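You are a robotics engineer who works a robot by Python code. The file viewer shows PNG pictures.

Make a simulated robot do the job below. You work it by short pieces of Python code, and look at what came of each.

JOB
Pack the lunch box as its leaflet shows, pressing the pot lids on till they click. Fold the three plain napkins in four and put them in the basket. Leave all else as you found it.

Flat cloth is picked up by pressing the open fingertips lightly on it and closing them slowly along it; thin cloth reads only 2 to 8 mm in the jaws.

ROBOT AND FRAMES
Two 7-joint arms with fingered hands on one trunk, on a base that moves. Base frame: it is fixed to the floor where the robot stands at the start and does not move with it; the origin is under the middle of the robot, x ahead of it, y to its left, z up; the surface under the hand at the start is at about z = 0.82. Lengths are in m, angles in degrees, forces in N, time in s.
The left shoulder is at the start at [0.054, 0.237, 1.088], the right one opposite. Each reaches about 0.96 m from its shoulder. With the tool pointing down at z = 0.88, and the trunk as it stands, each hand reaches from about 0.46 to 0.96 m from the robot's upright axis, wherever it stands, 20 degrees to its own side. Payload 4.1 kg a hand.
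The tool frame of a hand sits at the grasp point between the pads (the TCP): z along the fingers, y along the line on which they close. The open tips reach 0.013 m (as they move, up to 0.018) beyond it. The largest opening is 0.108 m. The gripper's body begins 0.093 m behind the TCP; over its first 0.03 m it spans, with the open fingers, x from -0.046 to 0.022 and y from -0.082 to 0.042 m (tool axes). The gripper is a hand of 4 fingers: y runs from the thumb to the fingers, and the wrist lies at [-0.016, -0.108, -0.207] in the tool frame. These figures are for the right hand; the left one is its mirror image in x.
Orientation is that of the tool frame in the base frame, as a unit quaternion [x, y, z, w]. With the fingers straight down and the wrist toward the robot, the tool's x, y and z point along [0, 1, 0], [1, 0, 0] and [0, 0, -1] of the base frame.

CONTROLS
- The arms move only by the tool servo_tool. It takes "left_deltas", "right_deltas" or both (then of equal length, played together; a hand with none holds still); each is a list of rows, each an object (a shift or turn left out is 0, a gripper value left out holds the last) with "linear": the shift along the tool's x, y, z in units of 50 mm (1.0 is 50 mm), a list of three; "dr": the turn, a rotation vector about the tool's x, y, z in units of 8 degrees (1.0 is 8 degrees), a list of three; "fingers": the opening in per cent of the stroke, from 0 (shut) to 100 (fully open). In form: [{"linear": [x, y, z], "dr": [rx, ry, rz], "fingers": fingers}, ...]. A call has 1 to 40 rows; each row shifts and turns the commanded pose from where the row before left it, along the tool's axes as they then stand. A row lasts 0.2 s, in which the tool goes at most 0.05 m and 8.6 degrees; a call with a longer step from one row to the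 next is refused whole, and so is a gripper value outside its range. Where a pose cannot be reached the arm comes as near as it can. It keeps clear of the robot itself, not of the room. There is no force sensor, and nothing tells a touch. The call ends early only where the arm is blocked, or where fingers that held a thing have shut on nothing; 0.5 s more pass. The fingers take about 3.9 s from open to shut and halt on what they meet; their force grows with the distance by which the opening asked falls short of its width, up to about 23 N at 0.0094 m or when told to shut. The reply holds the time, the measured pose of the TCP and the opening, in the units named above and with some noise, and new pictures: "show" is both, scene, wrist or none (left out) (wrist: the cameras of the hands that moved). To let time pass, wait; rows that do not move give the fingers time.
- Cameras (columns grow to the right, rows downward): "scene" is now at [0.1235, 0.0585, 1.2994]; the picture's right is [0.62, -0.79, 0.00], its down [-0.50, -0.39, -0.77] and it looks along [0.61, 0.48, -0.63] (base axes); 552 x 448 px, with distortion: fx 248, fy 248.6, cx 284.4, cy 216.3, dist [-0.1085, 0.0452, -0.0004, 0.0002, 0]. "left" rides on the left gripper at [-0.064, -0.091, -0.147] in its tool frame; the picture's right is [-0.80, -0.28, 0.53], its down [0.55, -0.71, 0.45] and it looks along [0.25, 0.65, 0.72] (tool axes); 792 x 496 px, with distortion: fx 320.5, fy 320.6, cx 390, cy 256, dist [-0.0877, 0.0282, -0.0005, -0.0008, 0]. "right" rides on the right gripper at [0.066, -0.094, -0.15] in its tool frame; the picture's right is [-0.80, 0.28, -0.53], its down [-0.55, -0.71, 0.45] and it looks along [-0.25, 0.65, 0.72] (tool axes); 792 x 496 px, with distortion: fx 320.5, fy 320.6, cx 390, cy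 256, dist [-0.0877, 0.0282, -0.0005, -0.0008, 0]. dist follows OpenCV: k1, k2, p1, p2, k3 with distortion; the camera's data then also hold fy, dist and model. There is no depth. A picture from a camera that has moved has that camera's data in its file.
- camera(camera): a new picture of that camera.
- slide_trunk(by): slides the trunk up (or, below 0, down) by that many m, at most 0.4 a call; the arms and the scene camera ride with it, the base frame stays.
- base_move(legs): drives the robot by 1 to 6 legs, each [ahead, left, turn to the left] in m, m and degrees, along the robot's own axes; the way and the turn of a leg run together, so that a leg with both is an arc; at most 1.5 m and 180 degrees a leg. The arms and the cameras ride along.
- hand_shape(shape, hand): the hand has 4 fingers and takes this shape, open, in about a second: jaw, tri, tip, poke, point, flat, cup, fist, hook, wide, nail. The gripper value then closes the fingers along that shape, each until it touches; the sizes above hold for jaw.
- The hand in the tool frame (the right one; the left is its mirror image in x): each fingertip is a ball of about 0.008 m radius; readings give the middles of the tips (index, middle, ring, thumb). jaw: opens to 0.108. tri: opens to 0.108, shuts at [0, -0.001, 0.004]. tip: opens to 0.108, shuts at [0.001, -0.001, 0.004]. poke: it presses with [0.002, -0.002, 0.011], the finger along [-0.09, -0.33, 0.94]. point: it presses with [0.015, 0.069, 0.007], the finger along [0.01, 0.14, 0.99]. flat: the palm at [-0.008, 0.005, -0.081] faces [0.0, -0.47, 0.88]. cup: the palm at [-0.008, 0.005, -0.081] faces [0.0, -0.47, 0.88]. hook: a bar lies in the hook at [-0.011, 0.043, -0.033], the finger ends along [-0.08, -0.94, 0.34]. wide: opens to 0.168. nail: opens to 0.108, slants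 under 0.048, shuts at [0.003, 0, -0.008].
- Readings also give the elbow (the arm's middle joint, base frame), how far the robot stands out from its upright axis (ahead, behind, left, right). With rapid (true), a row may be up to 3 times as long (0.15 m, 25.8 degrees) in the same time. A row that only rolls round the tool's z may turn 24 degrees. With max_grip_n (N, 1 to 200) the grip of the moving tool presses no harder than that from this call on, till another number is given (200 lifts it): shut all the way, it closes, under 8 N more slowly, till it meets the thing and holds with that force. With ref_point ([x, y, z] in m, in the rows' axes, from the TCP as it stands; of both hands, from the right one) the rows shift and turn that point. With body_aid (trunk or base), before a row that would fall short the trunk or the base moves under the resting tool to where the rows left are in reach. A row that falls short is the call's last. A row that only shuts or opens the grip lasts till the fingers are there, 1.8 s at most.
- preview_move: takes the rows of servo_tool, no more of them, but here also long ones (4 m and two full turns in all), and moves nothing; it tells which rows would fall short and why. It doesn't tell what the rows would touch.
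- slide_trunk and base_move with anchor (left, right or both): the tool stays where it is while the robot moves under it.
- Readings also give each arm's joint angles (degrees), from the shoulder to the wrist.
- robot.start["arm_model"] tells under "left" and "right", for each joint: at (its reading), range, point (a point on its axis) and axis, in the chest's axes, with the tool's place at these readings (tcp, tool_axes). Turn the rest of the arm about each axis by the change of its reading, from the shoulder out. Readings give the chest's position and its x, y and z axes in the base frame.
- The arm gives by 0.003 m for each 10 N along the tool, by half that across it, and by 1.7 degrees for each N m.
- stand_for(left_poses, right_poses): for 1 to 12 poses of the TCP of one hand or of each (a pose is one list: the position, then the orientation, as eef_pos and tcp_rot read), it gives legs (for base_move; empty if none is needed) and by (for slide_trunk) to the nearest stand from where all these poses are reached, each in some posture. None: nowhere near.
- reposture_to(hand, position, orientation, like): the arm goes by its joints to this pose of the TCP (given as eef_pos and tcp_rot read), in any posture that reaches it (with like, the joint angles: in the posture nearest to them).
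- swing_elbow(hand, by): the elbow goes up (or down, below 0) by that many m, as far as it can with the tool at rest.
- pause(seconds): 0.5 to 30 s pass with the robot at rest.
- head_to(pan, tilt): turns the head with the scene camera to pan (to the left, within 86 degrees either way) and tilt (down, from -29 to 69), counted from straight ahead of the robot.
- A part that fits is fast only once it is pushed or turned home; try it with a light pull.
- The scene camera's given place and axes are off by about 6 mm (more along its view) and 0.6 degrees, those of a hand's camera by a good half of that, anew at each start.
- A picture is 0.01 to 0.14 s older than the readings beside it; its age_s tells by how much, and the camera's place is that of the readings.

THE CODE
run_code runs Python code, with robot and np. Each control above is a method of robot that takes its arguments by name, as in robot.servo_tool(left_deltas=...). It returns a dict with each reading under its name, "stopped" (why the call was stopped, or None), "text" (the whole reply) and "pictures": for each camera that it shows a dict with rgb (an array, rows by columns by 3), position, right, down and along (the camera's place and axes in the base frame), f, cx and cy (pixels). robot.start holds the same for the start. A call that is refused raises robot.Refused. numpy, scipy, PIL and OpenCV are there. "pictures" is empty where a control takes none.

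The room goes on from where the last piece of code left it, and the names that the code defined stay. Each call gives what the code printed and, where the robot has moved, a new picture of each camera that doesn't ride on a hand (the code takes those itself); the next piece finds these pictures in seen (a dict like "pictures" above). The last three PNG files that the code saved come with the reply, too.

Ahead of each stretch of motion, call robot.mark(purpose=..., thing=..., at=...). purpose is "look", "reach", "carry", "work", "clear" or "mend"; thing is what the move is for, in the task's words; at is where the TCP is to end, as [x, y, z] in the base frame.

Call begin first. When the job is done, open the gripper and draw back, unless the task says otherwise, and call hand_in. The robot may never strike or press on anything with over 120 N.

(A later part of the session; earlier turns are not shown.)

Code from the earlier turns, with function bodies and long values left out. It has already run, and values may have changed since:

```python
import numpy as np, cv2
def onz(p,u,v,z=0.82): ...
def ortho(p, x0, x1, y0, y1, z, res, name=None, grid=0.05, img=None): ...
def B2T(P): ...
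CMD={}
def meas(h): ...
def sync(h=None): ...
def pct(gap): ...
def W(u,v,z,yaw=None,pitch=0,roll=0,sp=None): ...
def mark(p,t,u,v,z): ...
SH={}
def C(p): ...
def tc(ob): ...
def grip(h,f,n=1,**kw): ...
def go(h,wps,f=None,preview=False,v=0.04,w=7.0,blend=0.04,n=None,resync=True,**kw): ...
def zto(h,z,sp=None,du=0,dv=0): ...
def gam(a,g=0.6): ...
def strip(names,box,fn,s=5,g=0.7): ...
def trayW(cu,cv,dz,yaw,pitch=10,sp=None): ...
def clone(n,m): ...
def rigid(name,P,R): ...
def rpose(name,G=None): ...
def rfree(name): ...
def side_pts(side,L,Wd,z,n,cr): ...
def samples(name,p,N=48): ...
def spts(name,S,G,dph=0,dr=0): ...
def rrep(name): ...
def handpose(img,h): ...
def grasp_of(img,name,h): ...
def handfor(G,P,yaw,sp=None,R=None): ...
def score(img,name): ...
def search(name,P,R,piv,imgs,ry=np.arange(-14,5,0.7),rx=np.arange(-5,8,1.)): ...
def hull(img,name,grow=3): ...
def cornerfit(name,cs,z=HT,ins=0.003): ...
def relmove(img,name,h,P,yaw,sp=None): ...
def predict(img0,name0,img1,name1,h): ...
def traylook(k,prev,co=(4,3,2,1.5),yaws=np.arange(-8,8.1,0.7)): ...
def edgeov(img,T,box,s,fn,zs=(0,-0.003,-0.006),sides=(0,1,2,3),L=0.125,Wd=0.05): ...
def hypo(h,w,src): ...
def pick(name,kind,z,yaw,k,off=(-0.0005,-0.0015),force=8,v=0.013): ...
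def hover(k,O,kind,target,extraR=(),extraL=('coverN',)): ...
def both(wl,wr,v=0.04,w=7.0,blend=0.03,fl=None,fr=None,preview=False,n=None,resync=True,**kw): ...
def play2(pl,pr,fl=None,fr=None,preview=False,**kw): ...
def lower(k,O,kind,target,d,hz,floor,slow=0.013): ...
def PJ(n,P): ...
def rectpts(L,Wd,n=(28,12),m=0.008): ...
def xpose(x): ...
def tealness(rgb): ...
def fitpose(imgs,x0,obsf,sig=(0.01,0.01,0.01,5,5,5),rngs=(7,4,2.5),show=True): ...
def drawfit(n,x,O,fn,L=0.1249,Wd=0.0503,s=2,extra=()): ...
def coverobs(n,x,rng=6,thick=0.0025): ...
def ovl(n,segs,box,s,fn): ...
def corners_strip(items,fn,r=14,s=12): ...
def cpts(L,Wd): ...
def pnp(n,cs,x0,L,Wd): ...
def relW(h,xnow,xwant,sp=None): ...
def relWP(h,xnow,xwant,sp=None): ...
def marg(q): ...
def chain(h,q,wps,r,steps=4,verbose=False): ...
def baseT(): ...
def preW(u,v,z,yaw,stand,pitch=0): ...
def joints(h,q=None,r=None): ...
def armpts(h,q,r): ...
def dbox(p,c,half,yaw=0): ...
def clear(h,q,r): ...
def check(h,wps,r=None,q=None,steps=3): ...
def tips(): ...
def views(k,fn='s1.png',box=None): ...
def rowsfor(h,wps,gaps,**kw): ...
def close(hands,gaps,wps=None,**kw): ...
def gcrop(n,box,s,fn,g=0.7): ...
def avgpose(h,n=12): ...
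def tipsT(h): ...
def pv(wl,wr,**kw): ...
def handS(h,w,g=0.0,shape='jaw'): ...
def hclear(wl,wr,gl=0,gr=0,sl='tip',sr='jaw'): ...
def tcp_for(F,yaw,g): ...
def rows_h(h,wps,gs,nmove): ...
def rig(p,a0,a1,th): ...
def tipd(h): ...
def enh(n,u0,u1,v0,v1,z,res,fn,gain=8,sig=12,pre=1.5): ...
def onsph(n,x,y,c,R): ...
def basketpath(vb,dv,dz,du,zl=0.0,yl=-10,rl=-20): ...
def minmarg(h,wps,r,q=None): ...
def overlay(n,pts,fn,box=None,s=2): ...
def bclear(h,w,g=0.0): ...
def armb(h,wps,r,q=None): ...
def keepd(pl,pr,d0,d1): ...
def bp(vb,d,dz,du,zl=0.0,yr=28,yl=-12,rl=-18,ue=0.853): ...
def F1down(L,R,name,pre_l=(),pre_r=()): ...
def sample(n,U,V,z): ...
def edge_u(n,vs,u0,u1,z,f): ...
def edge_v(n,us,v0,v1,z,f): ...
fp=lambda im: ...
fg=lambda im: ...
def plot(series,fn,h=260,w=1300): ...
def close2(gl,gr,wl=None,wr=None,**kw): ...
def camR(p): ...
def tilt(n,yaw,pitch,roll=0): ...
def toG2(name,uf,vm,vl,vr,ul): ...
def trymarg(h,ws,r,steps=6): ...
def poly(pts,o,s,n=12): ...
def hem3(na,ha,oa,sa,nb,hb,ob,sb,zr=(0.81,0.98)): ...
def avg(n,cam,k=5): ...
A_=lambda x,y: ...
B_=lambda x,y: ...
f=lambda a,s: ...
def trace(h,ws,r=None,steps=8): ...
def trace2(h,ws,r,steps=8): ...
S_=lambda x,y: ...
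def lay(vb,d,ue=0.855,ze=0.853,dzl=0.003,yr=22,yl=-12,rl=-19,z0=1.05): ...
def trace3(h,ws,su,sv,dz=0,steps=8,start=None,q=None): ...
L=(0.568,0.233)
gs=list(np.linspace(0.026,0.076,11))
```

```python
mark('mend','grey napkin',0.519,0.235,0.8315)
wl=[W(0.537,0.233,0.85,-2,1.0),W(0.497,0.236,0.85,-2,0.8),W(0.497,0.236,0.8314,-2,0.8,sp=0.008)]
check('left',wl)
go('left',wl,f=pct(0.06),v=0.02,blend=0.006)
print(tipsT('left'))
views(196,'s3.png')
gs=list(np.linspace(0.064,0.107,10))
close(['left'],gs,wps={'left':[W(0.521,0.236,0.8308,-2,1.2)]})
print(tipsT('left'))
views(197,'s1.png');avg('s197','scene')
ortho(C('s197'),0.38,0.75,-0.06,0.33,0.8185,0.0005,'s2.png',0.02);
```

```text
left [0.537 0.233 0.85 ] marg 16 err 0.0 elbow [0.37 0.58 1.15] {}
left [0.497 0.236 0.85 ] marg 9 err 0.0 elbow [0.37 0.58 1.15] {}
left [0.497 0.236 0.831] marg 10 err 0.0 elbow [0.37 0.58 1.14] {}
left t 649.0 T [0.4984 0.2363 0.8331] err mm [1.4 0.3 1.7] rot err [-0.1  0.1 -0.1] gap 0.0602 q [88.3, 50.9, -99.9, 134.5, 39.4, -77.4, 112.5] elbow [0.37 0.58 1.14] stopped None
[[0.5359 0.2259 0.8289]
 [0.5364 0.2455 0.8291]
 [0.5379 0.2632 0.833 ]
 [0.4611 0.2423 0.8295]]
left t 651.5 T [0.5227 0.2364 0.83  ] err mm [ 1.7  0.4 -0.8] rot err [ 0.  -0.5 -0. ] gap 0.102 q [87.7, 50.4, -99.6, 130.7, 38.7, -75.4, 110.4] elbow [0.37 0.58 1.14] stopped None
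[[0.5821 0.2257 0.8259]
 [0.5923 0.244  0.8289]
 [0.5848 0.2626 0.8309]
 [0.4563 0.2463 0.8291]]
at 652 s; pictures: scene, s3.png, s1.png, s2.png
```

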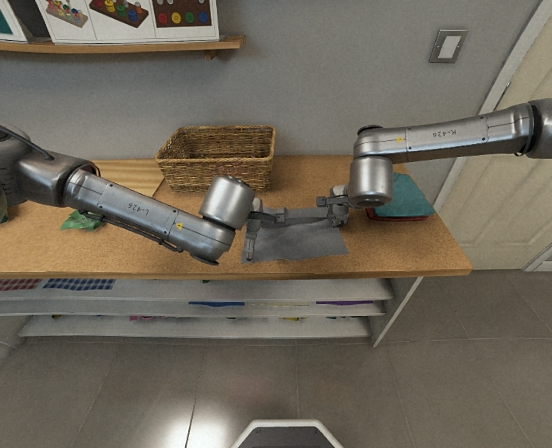

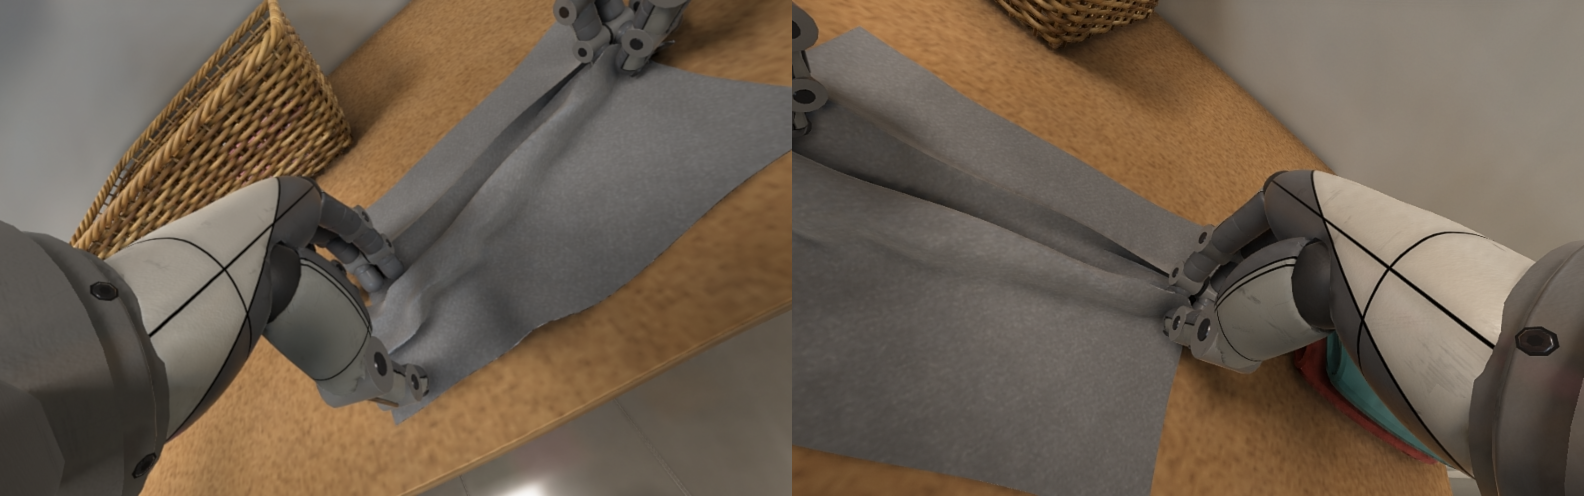

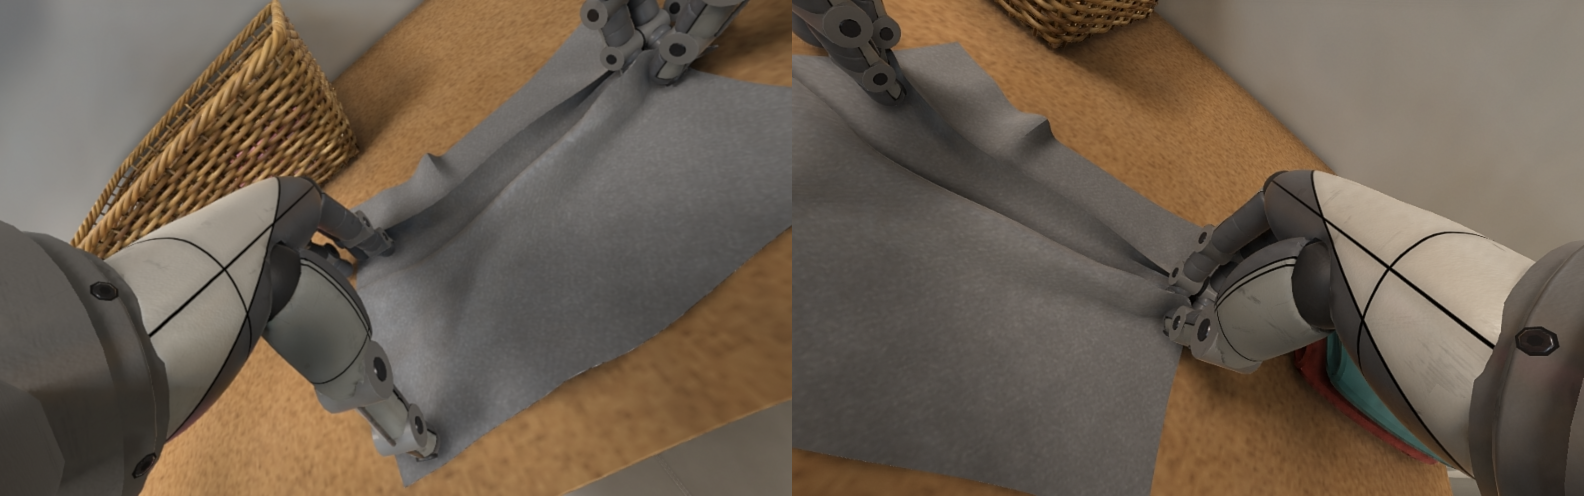

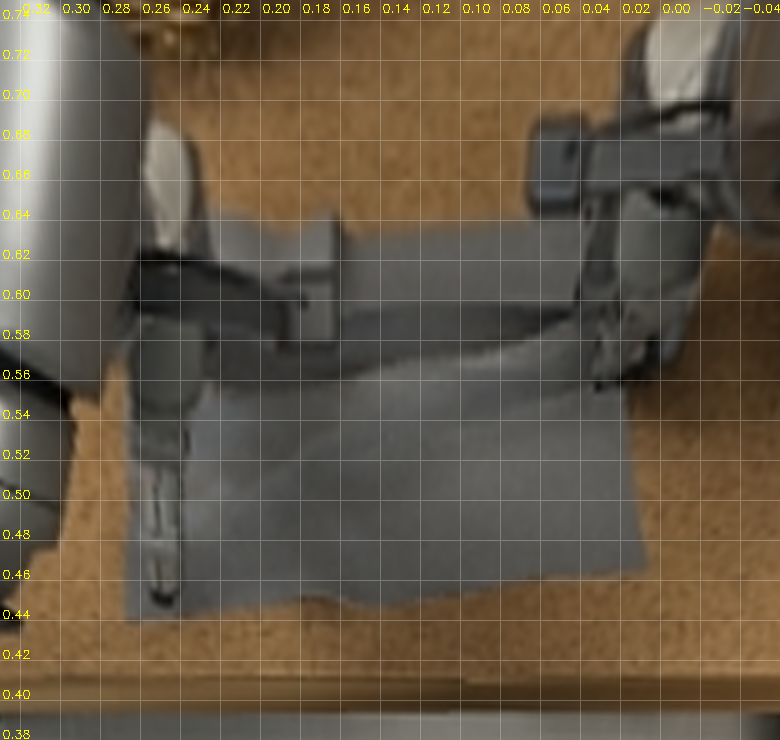

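```python
avg('a197','left');avg('b197','right')
gcrop('a197',(320,130,600,400),3.6,'s2.png',0.6); gcrop('b197',(0,20,280,240),3.8,'s1.png',0.6)
ortho(C('b197'),0.44,0.70,0.0,0.30,0.822,0.0003,'s3.png',0.02,img=(255*(SH['b197']['rgb']/255)**0.6).astype(np.uint8));
```

```text
at 652 s; pictures: s2.png, s1.png, s3.png
```

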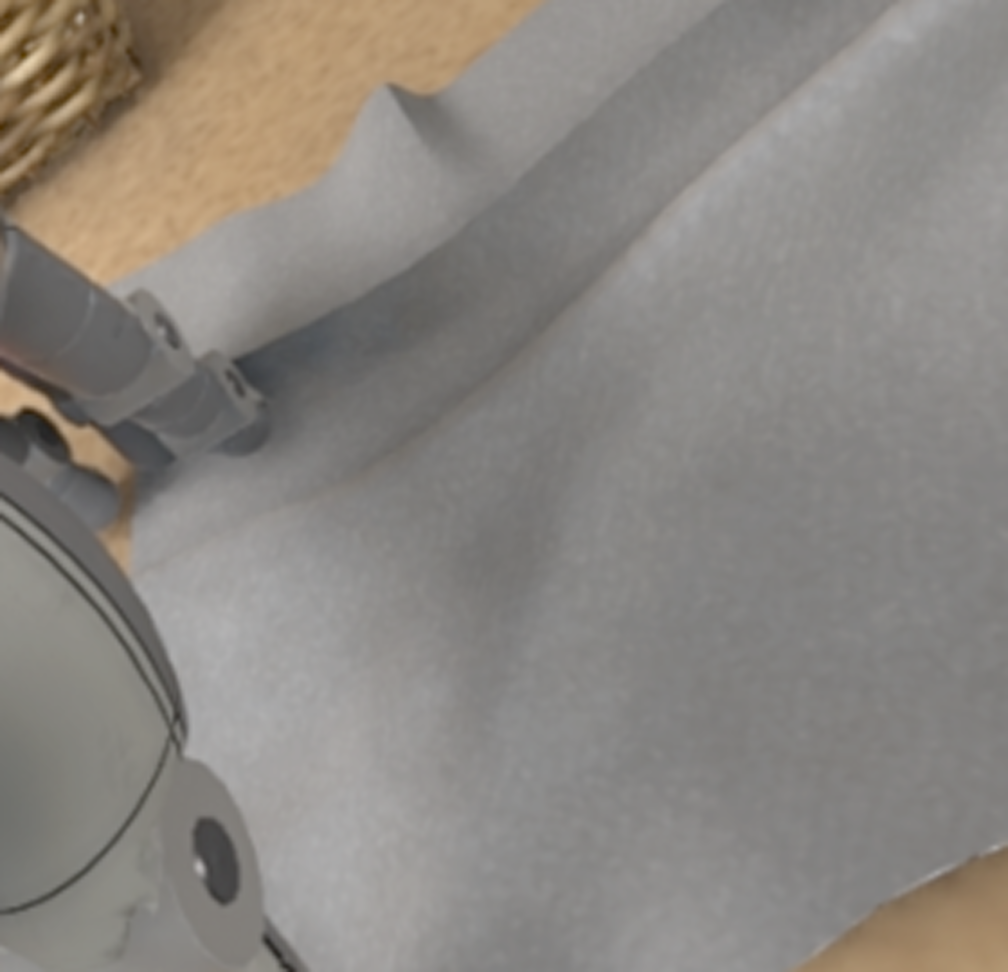

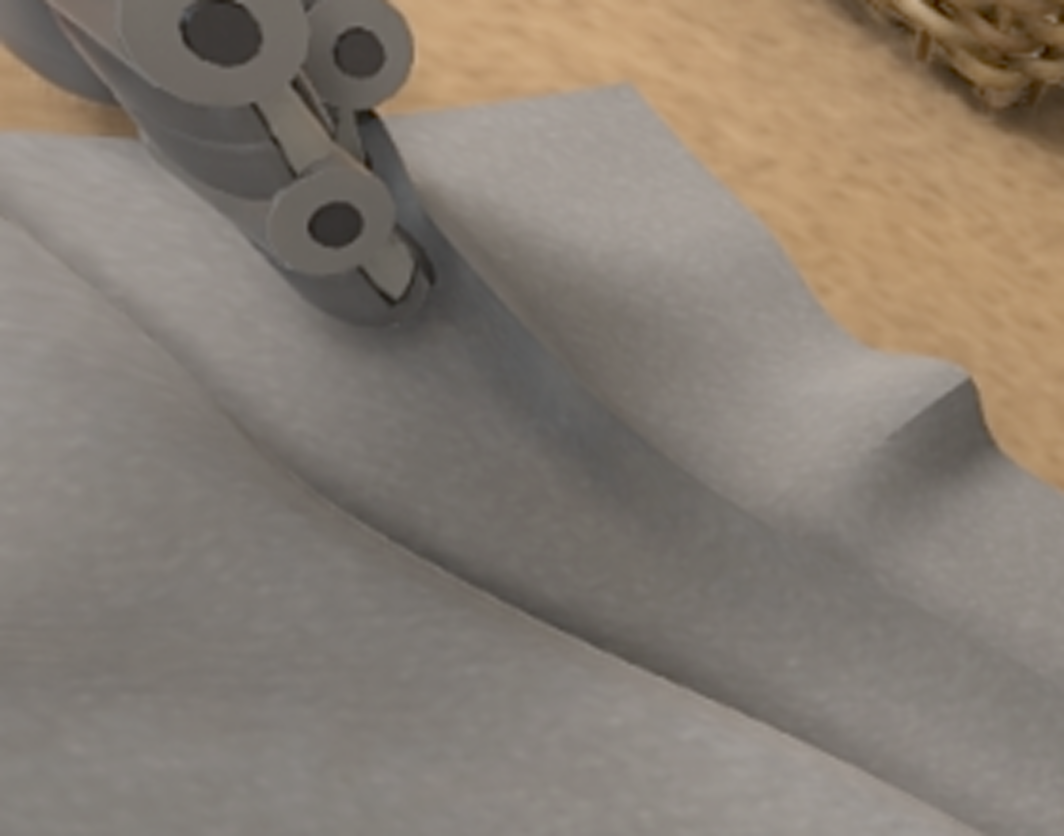

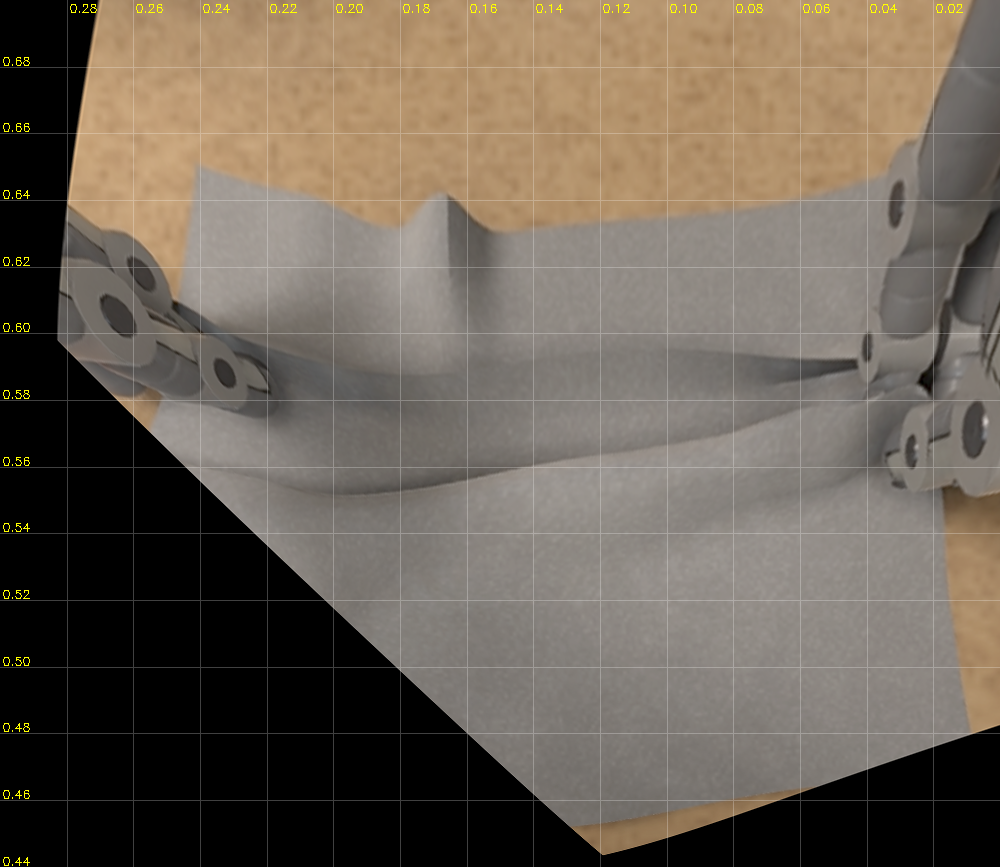

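```python
mark('mend','grey napkin',0.562,0.234,0.831)
wl=[W(0.523,0.236,0.842,-2,0.8),W(0.54,0.234,0.842,-2,0.8),W(0.54,0.234,0.8314,-2,0.8,sp=0.008)]
sync('left')
close(['left'],[0.104,0.098,0.09,0.082,0.074,0.066,0.066,0.066,0.066,0.066],wps={'left':wl})
print(tipsT('left'))
gs=list(np.linspace(0.07,0.107,9))
close(['left'],gs,wps={'left':[W(0.563,0.234,0.8308,-2,1.2)]})
print(tipsT('left'))
views(198,'s1.png');avg('s198','scene');avg('b198','right')
ortho(C('s198'),0.38,0.75,-0.06,0.33,0.8185,0.0005,'s2.png',0.02)
ortho(C('b198'),0.44,0.72,0.0,0.30,0.82,0.0003,'s3.png',0.02,img=(255*(SH['b198']['rgb']/255)**0.6).astype(np.uint8));
```

```text
left t 654.1 T [0.5404 0.2339 0.8331] err mm [ 0.4 -0.1  1.7] rot err [-0.1  0.2 -0.1] gap 0.0626 q [88.3, 49.8, -99.0, 127.0, 41.5, -72.9, 107.8] elbow [0.38 0.58 1.14] stopped None
[[0.577  0.2235 0.8285]
 [0.5803 0.242  0.8293]
 [0.5742 0.2601 0.8332]
 [0.5017 0.2394 0.8298]]
left t 656.4 T [0.5635 0.2328 0.8312] err mm [ 0.5 -1.2  0.4] rot err [-0.3  0.9  0.2] gap 0.1015 q [88.1, 48.9, -98.4, 122.8, 42.9, -70.8, 105.3] elbow [0.38 0.57 1.14] stopped None
[[0.6218 0.2219 0.8274]
 [0.6391 0.2402 0.8296]
 [0.6254 0.2594 0.8305]
 [0.5052 0.2416 0.8293]]
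at 658 s; pictures: scene, s1.png, s2.png, s3.png
```

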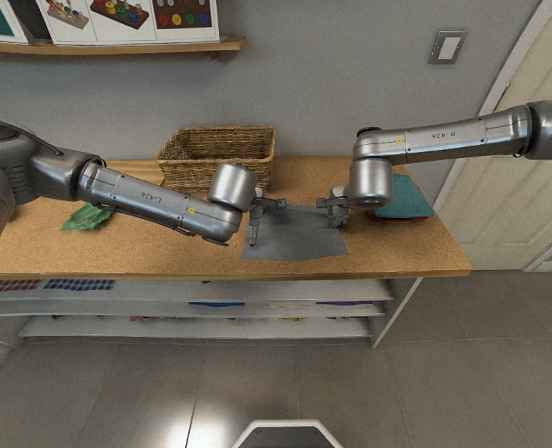

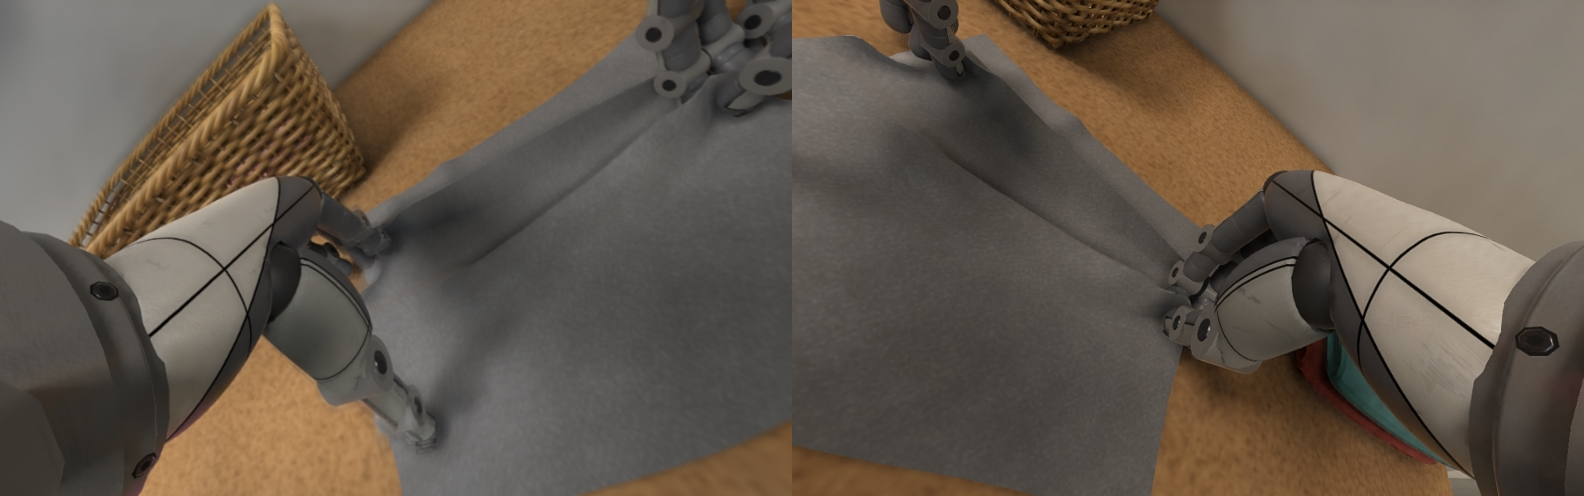

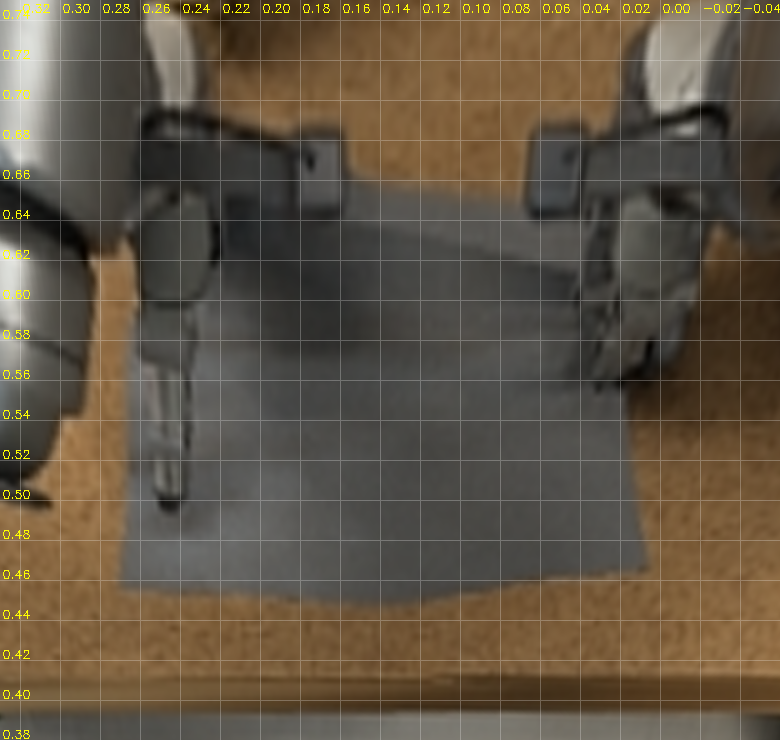

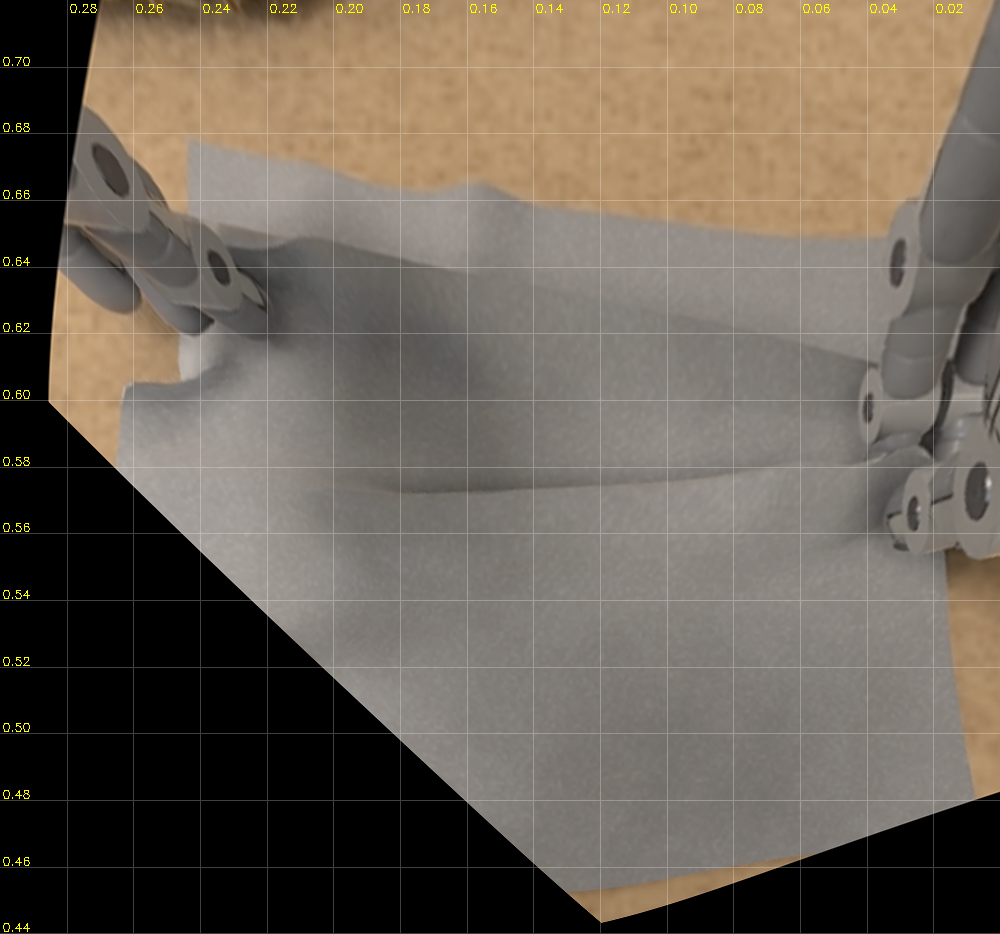

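```python
avg('a198','left')
gcrop('a198',(320,200,520,400),5,'s2.png',0.6); gcrop('b198',(0,10,220,180),4.6,'s1.png',0.6)
```

```text
at 658 s; pictures: s2.png, s1.png
```

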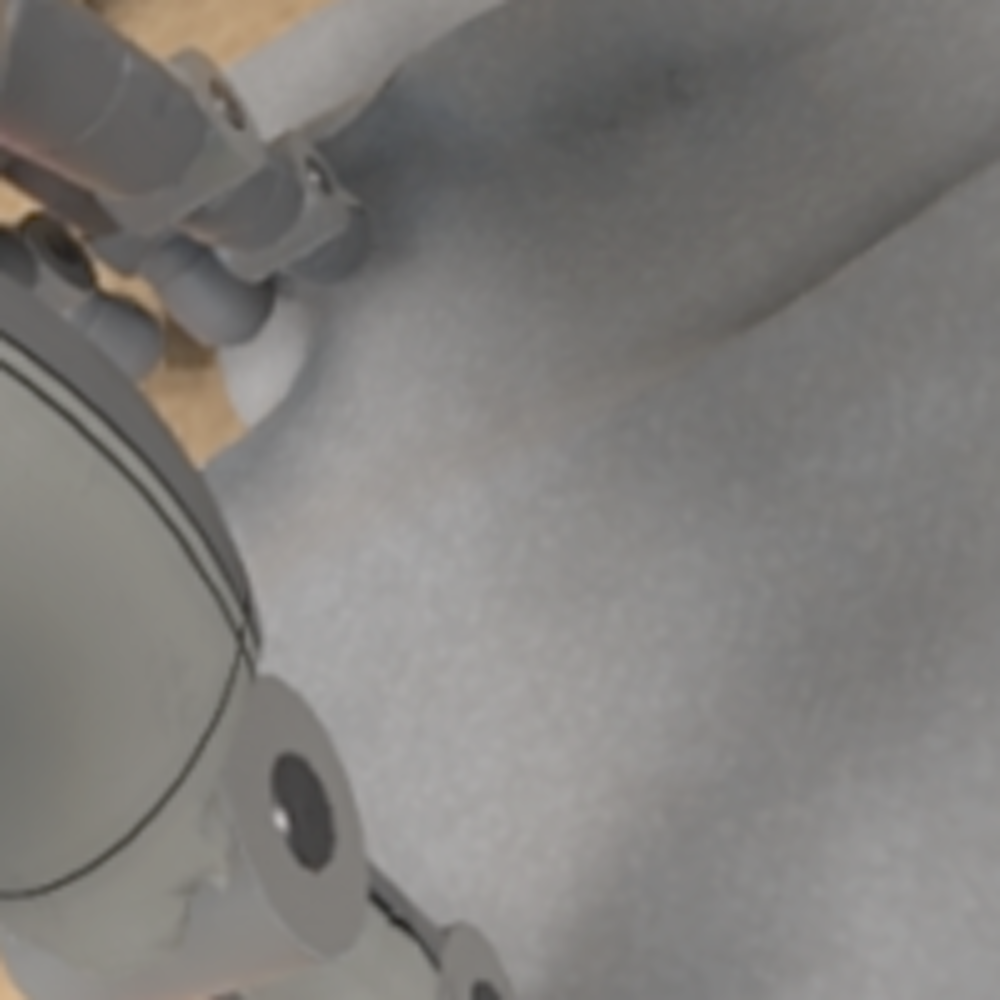

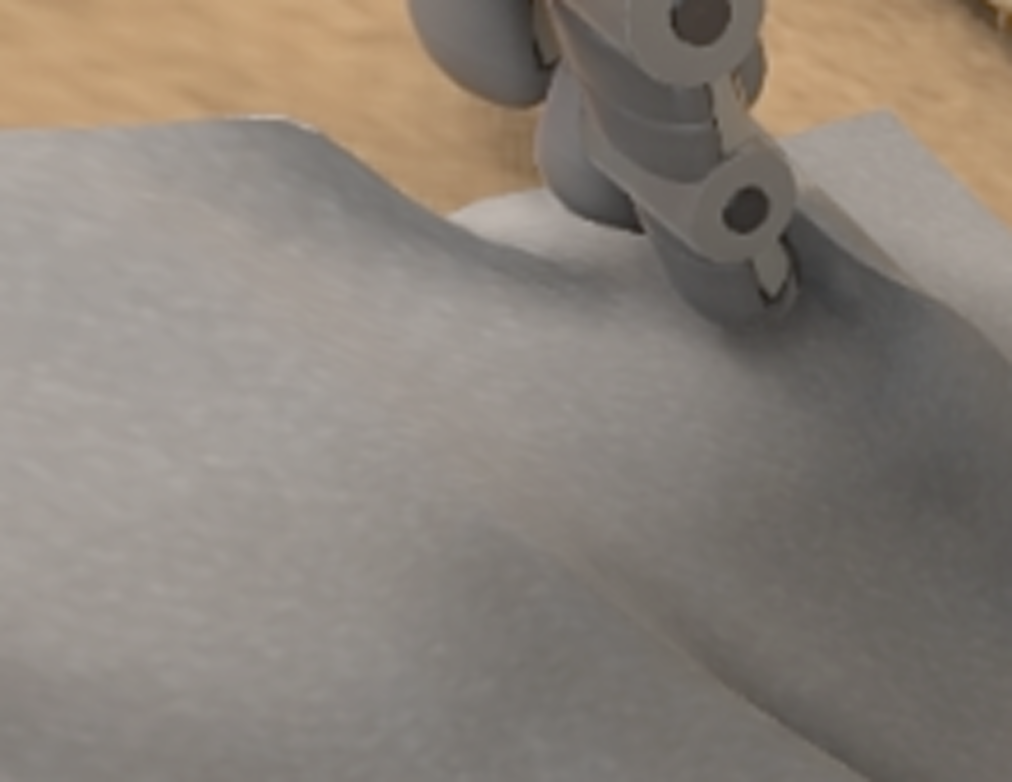

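```python
tc([('a198',320+205/5,200+468/5),('b198',295/4.6,10+122/4.6)])
tc([('a198',320+245/5,200+430/5),('b198',445/4.6,10+215/4.6)])
print(onz(C('a198'),320+222/5,200+350/5,0.819),onz(C('a198'),320+240/5,200+420/5,0.819))
```

```text
[0.5949 0.2507 0.8292] [array([-0.7, -1.1]), array([-1.2,  1.3])]
[0.6093 0.2502 0.8147] [array([-0.8, -1.3]), array([-1.3,  1.5])]
[0.61956199 0.24720128 0.819     ] [0.60617338 0.24810404 0.819     ]
at 658 s; pictures: none, as the robot has not moved
```

```python
L=(0.5925,0.236)
mark('reach','grey napkin',*L,0.832)
sync('left')
wl=[W(0.565,0.234,0.846,-3,1.0),W(0.5925,0.236,0.85,-4,0.8)]
close(['left'],list(np.linspace(0.102,0.035,13)),wps={'left':wl})
go('left',[W(*L,0.8318,-4,0.8,sp=0.006)],f=pct(0.035),resync=False)
print(tipsT('left'))
views(199,'s3.png');avg('a199','left');avg('b199','right')
gcrop('a199',(320,220,520,420),5,'s2.png',0.6); gcrop('b199',(0,0,220,170),4.6,'s1.png',0.6)
```

```text
left t 661.9 T [0.5913 0.2382 0.8459] err mm [-1.2  2.2 -4.1] rot err [ 0.2 -0.4 -0.4] gap 0.0357 q [89.5, 49.7, -98.1, 119.1, 44.4, -66.5, 99.7] elbow [0.38 0.57 1.15] stopped None
left t 663.2 T [0.5913 0.2385 0.8332] err mm [-1.2  2.5  1.4] rot err [ 0.1 -0.1 -0.4] gap 0.0369 q [87.9, 49.1, -98.3, 118.1, 43.2, -66.0, 99.7] elbow [0.38 0.57 1.14] stopped None
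[[0.6157 0.228  0.8288]
 [0.617  0.2458 0.83  ]
 [0.6184 0.2631 0.834 ]
 [0.566  0.2429 0.8291]]
at 663 s; pictures: scene, s3.png, s2.png, s1.png
```

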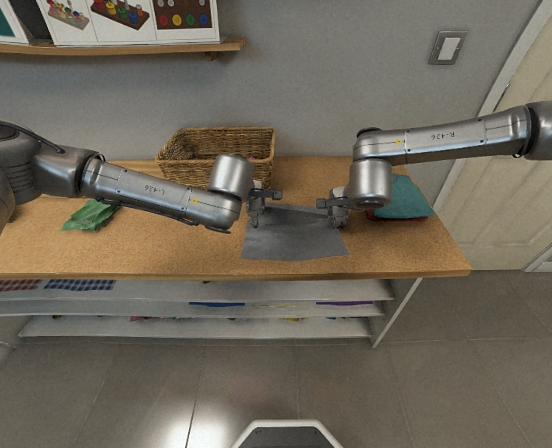

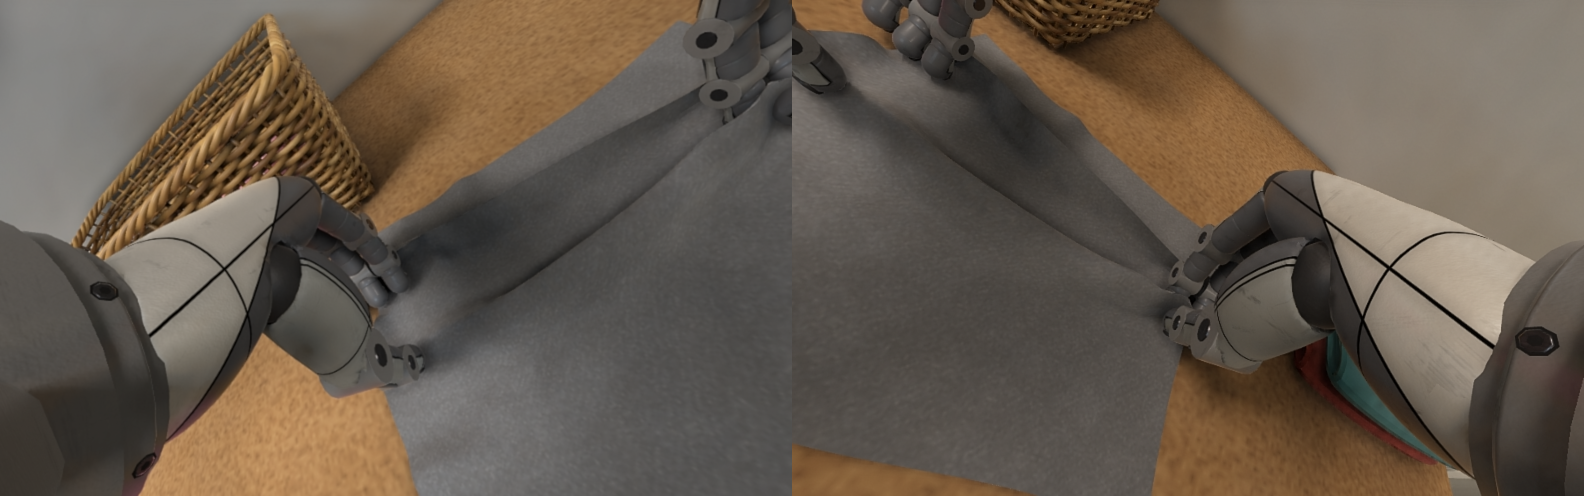

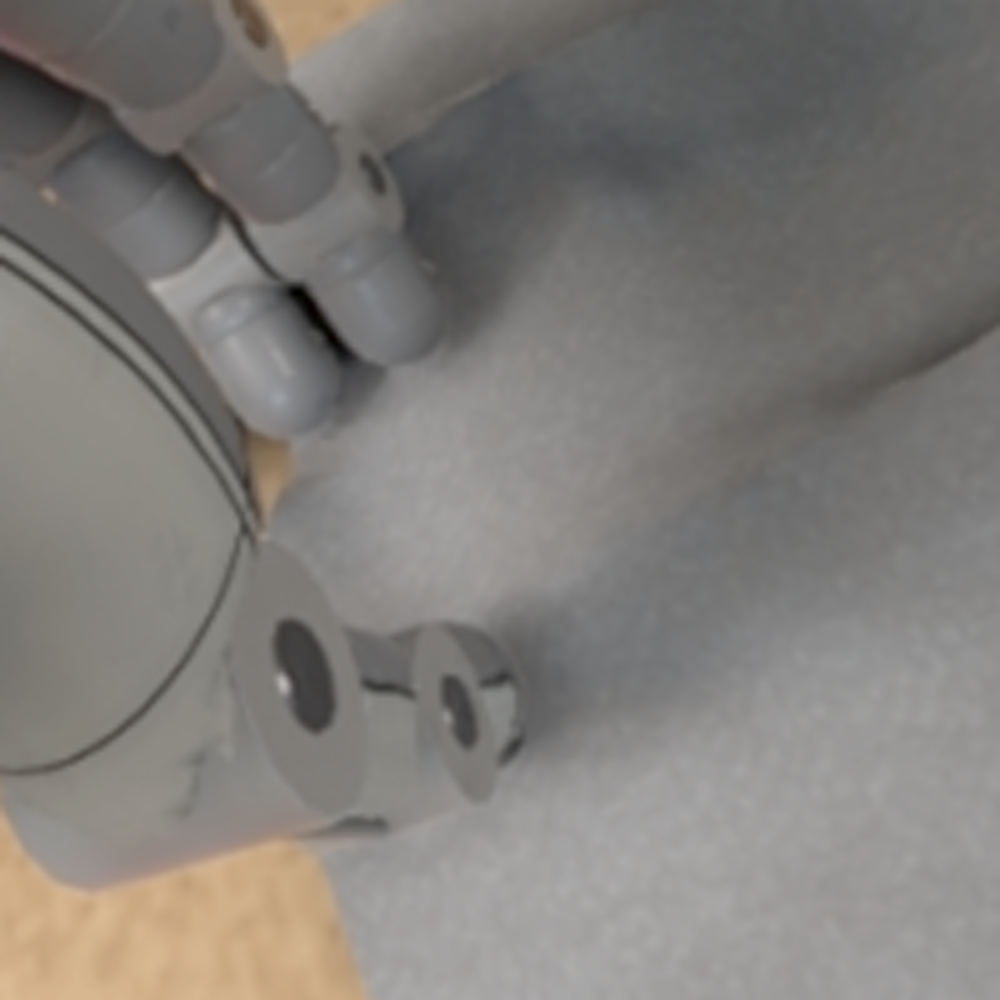

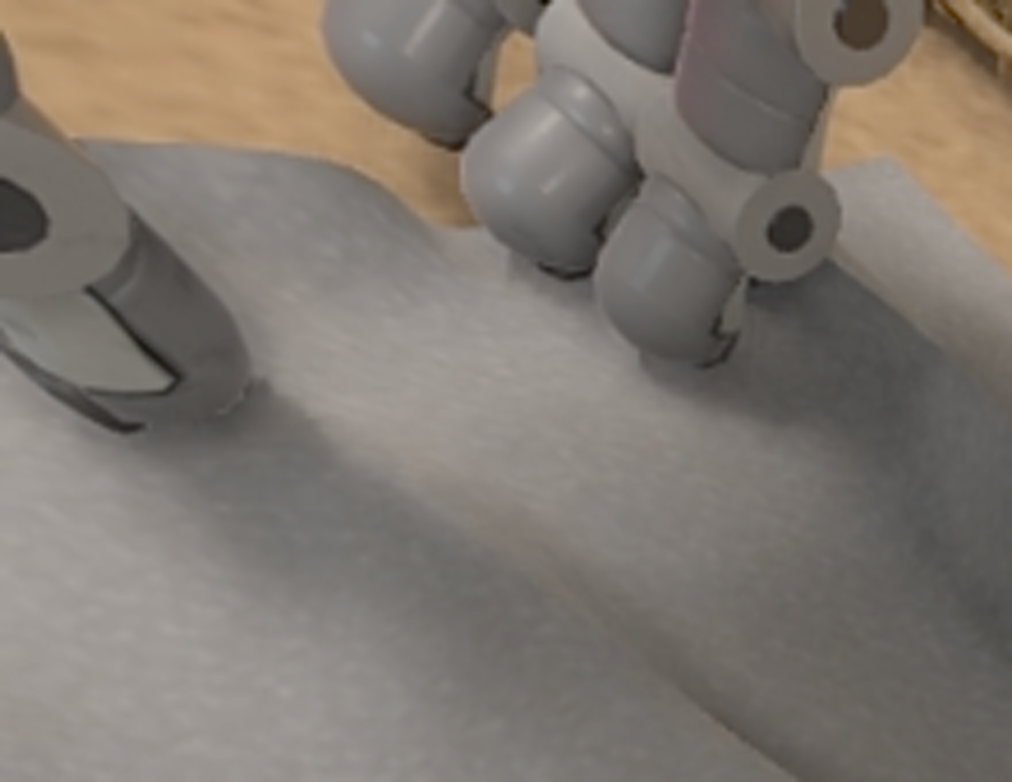

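```python
mark('work','grey napkin',*L,0.832)
close(['left'],[0.032,0.029,0.026,0.023,0.02],wps={'left':[W(*L,0.8315,-4,1.2)]})
print(tipsT('left'))
views(200,'s3.png');avg('a200','left');avg('b200','right')
gcrop('a200',(320,220,520,420),5,'s2.png',0.6); gcrop('b200',(0,0,220,170),4.6,'s1.png',0.6)
```

```text
left t 664.7 T [0.5937 0.2386 0.8314] err mm [ 1.2  2.6 -0.1] rot err [ 0.3 -0.7 -0.4] gap 0.0152 q [87.4, 49.1, -98.5, 118.2, 41.2, -66.4, 100.6] elbow [0.38 0.57 1.14] stopped None
[[0.604  0.23   0.8288]
 [0.6085 0.247  0.8285]
 [0.6078 0.2642 0.8322]
 [0.5876 0.2376 0.8304]]
at 665 s; pictures: scene, s3.png, s2.png, s1.png
```

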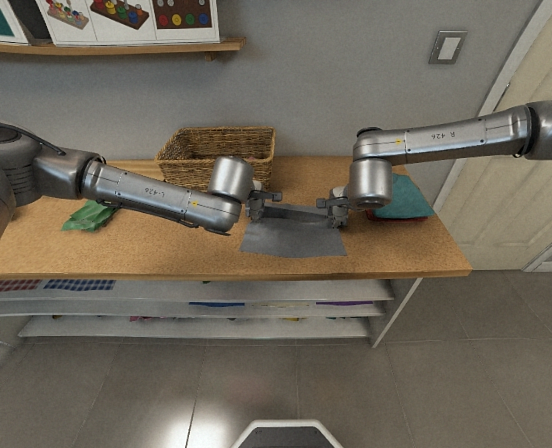

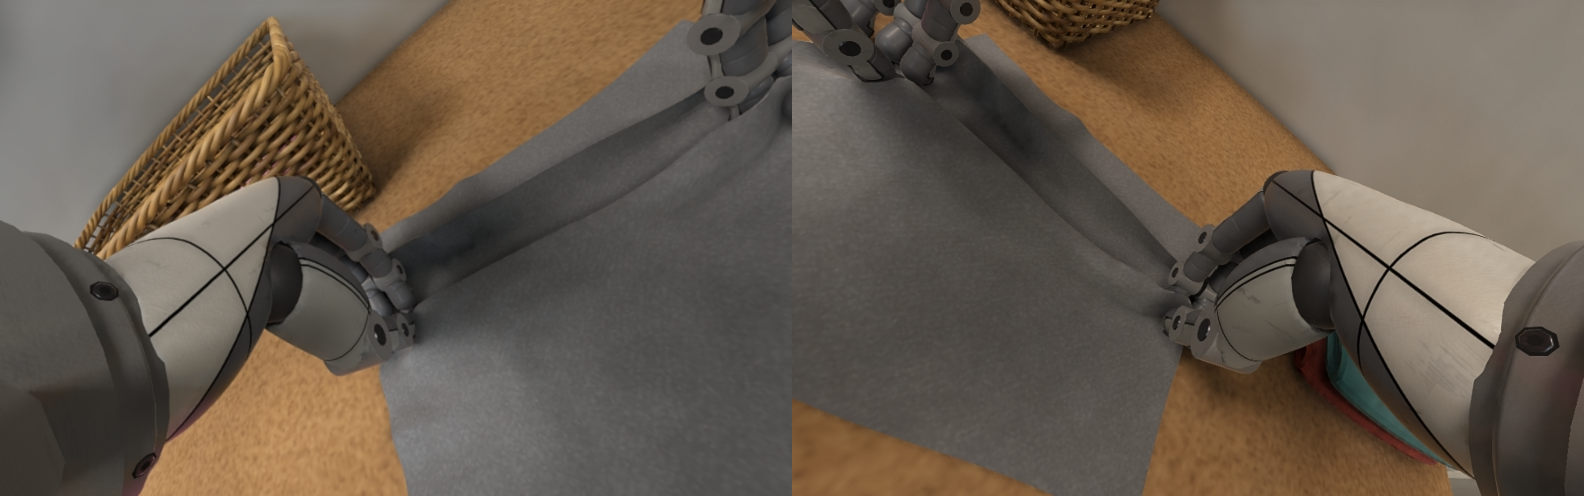

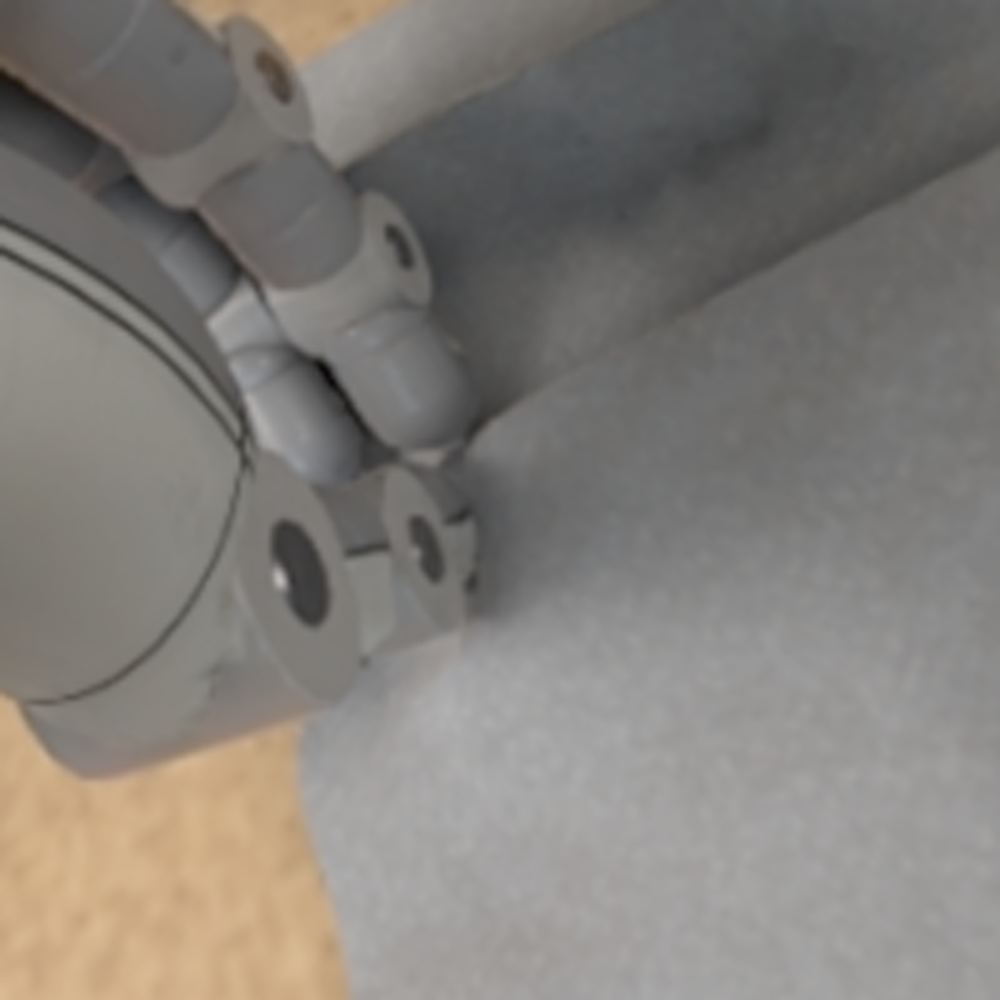

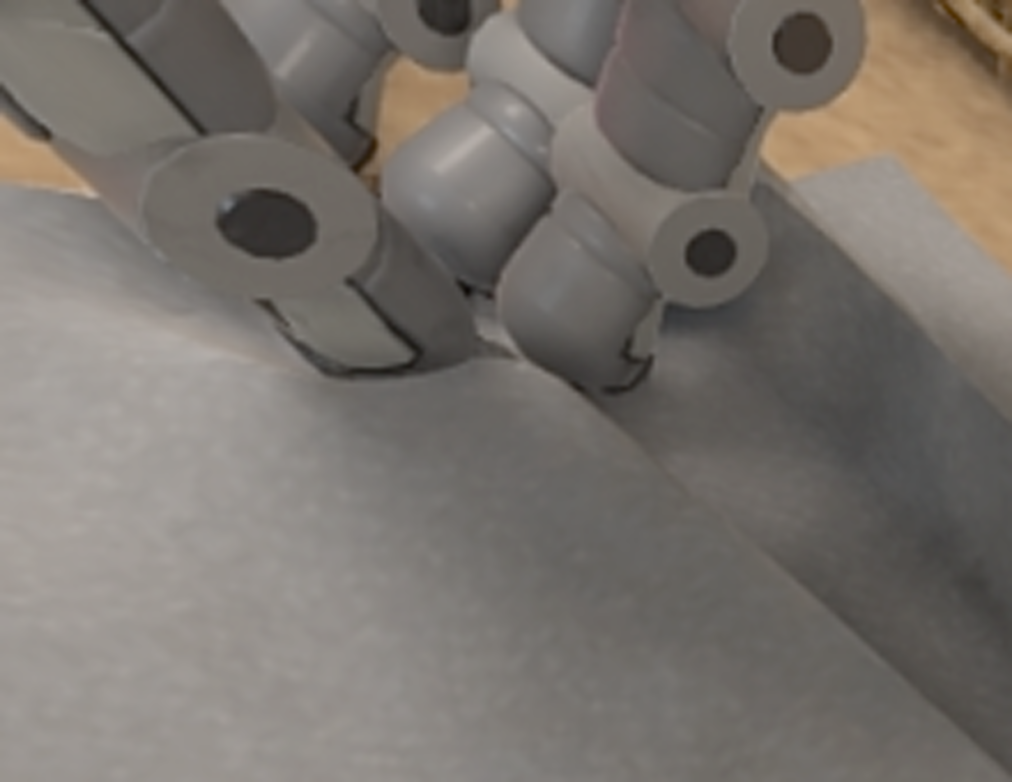

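```python
pin=np.array([0.596,0.238,0.829]); P0=B2T(meas('right')[0]); d=np.linalg.norm(P0-pin); print(d)
e=(P0-pin); e[2]=0; e/=np.linalg.norm(e)
wr=[]
for a,ro in [(10,-3),(22,-7),(36,-10)]:
    P=pin+(d-0.002)*(e*np.cos(np.radians(a))+np.array([0,0,np.sin(np.radians(a))])); wr.append(W(*P,-2,0,ro)); print(P.round(3),hclear(CMD['left'],wr[-1],0.02,0,'jaw','jaw'))
check('right',wr)
mark('work','grey napkin',*P)
go('right',wr,v=0.018)
print(tipd('right')[1])
views(201,'s3.png');avg('a201','left');avg('b201','right');avg('s201','scene')
gcrop('s201',(220,150,380,280),6,'s2.png',0.6)
```

```text
0.21273314388683914
[0.562 0.033 0.866] (0.025, 0, 0)
[0.564 0.045 0.908] (0.035, 0, 0)
[0.568 0.07  0.953] (0.032, 4, 0)
right [0.562 0.033 0.866] marg 37 err 0.0 elbow [ 0.36 -0.26  1.21] {}
right [0.564 0.045 0.908] marg 39 err 0.0 elbow [ 0.36 -0.24  1.24] {}
right [0.568 0.07  0.953] marg 39 err 0.0 elbow [ 0.36 -0.21  1.26] {}
right t 668.0 T [0.5684 0.0707 0.9507] err mm [ 0.1  0.9 -2.2] rot err [-0.2 -0.   0.2] gap 0.0024 q [108.1, 50.2, -93.7, 101.8, -107.1, 75.7, -103.5] elbow [ 0.36 -0.21  1.26] stopped None
[0.0139 0.0169]
at 668 s; pictures: scene, s3.png, s2.png
```

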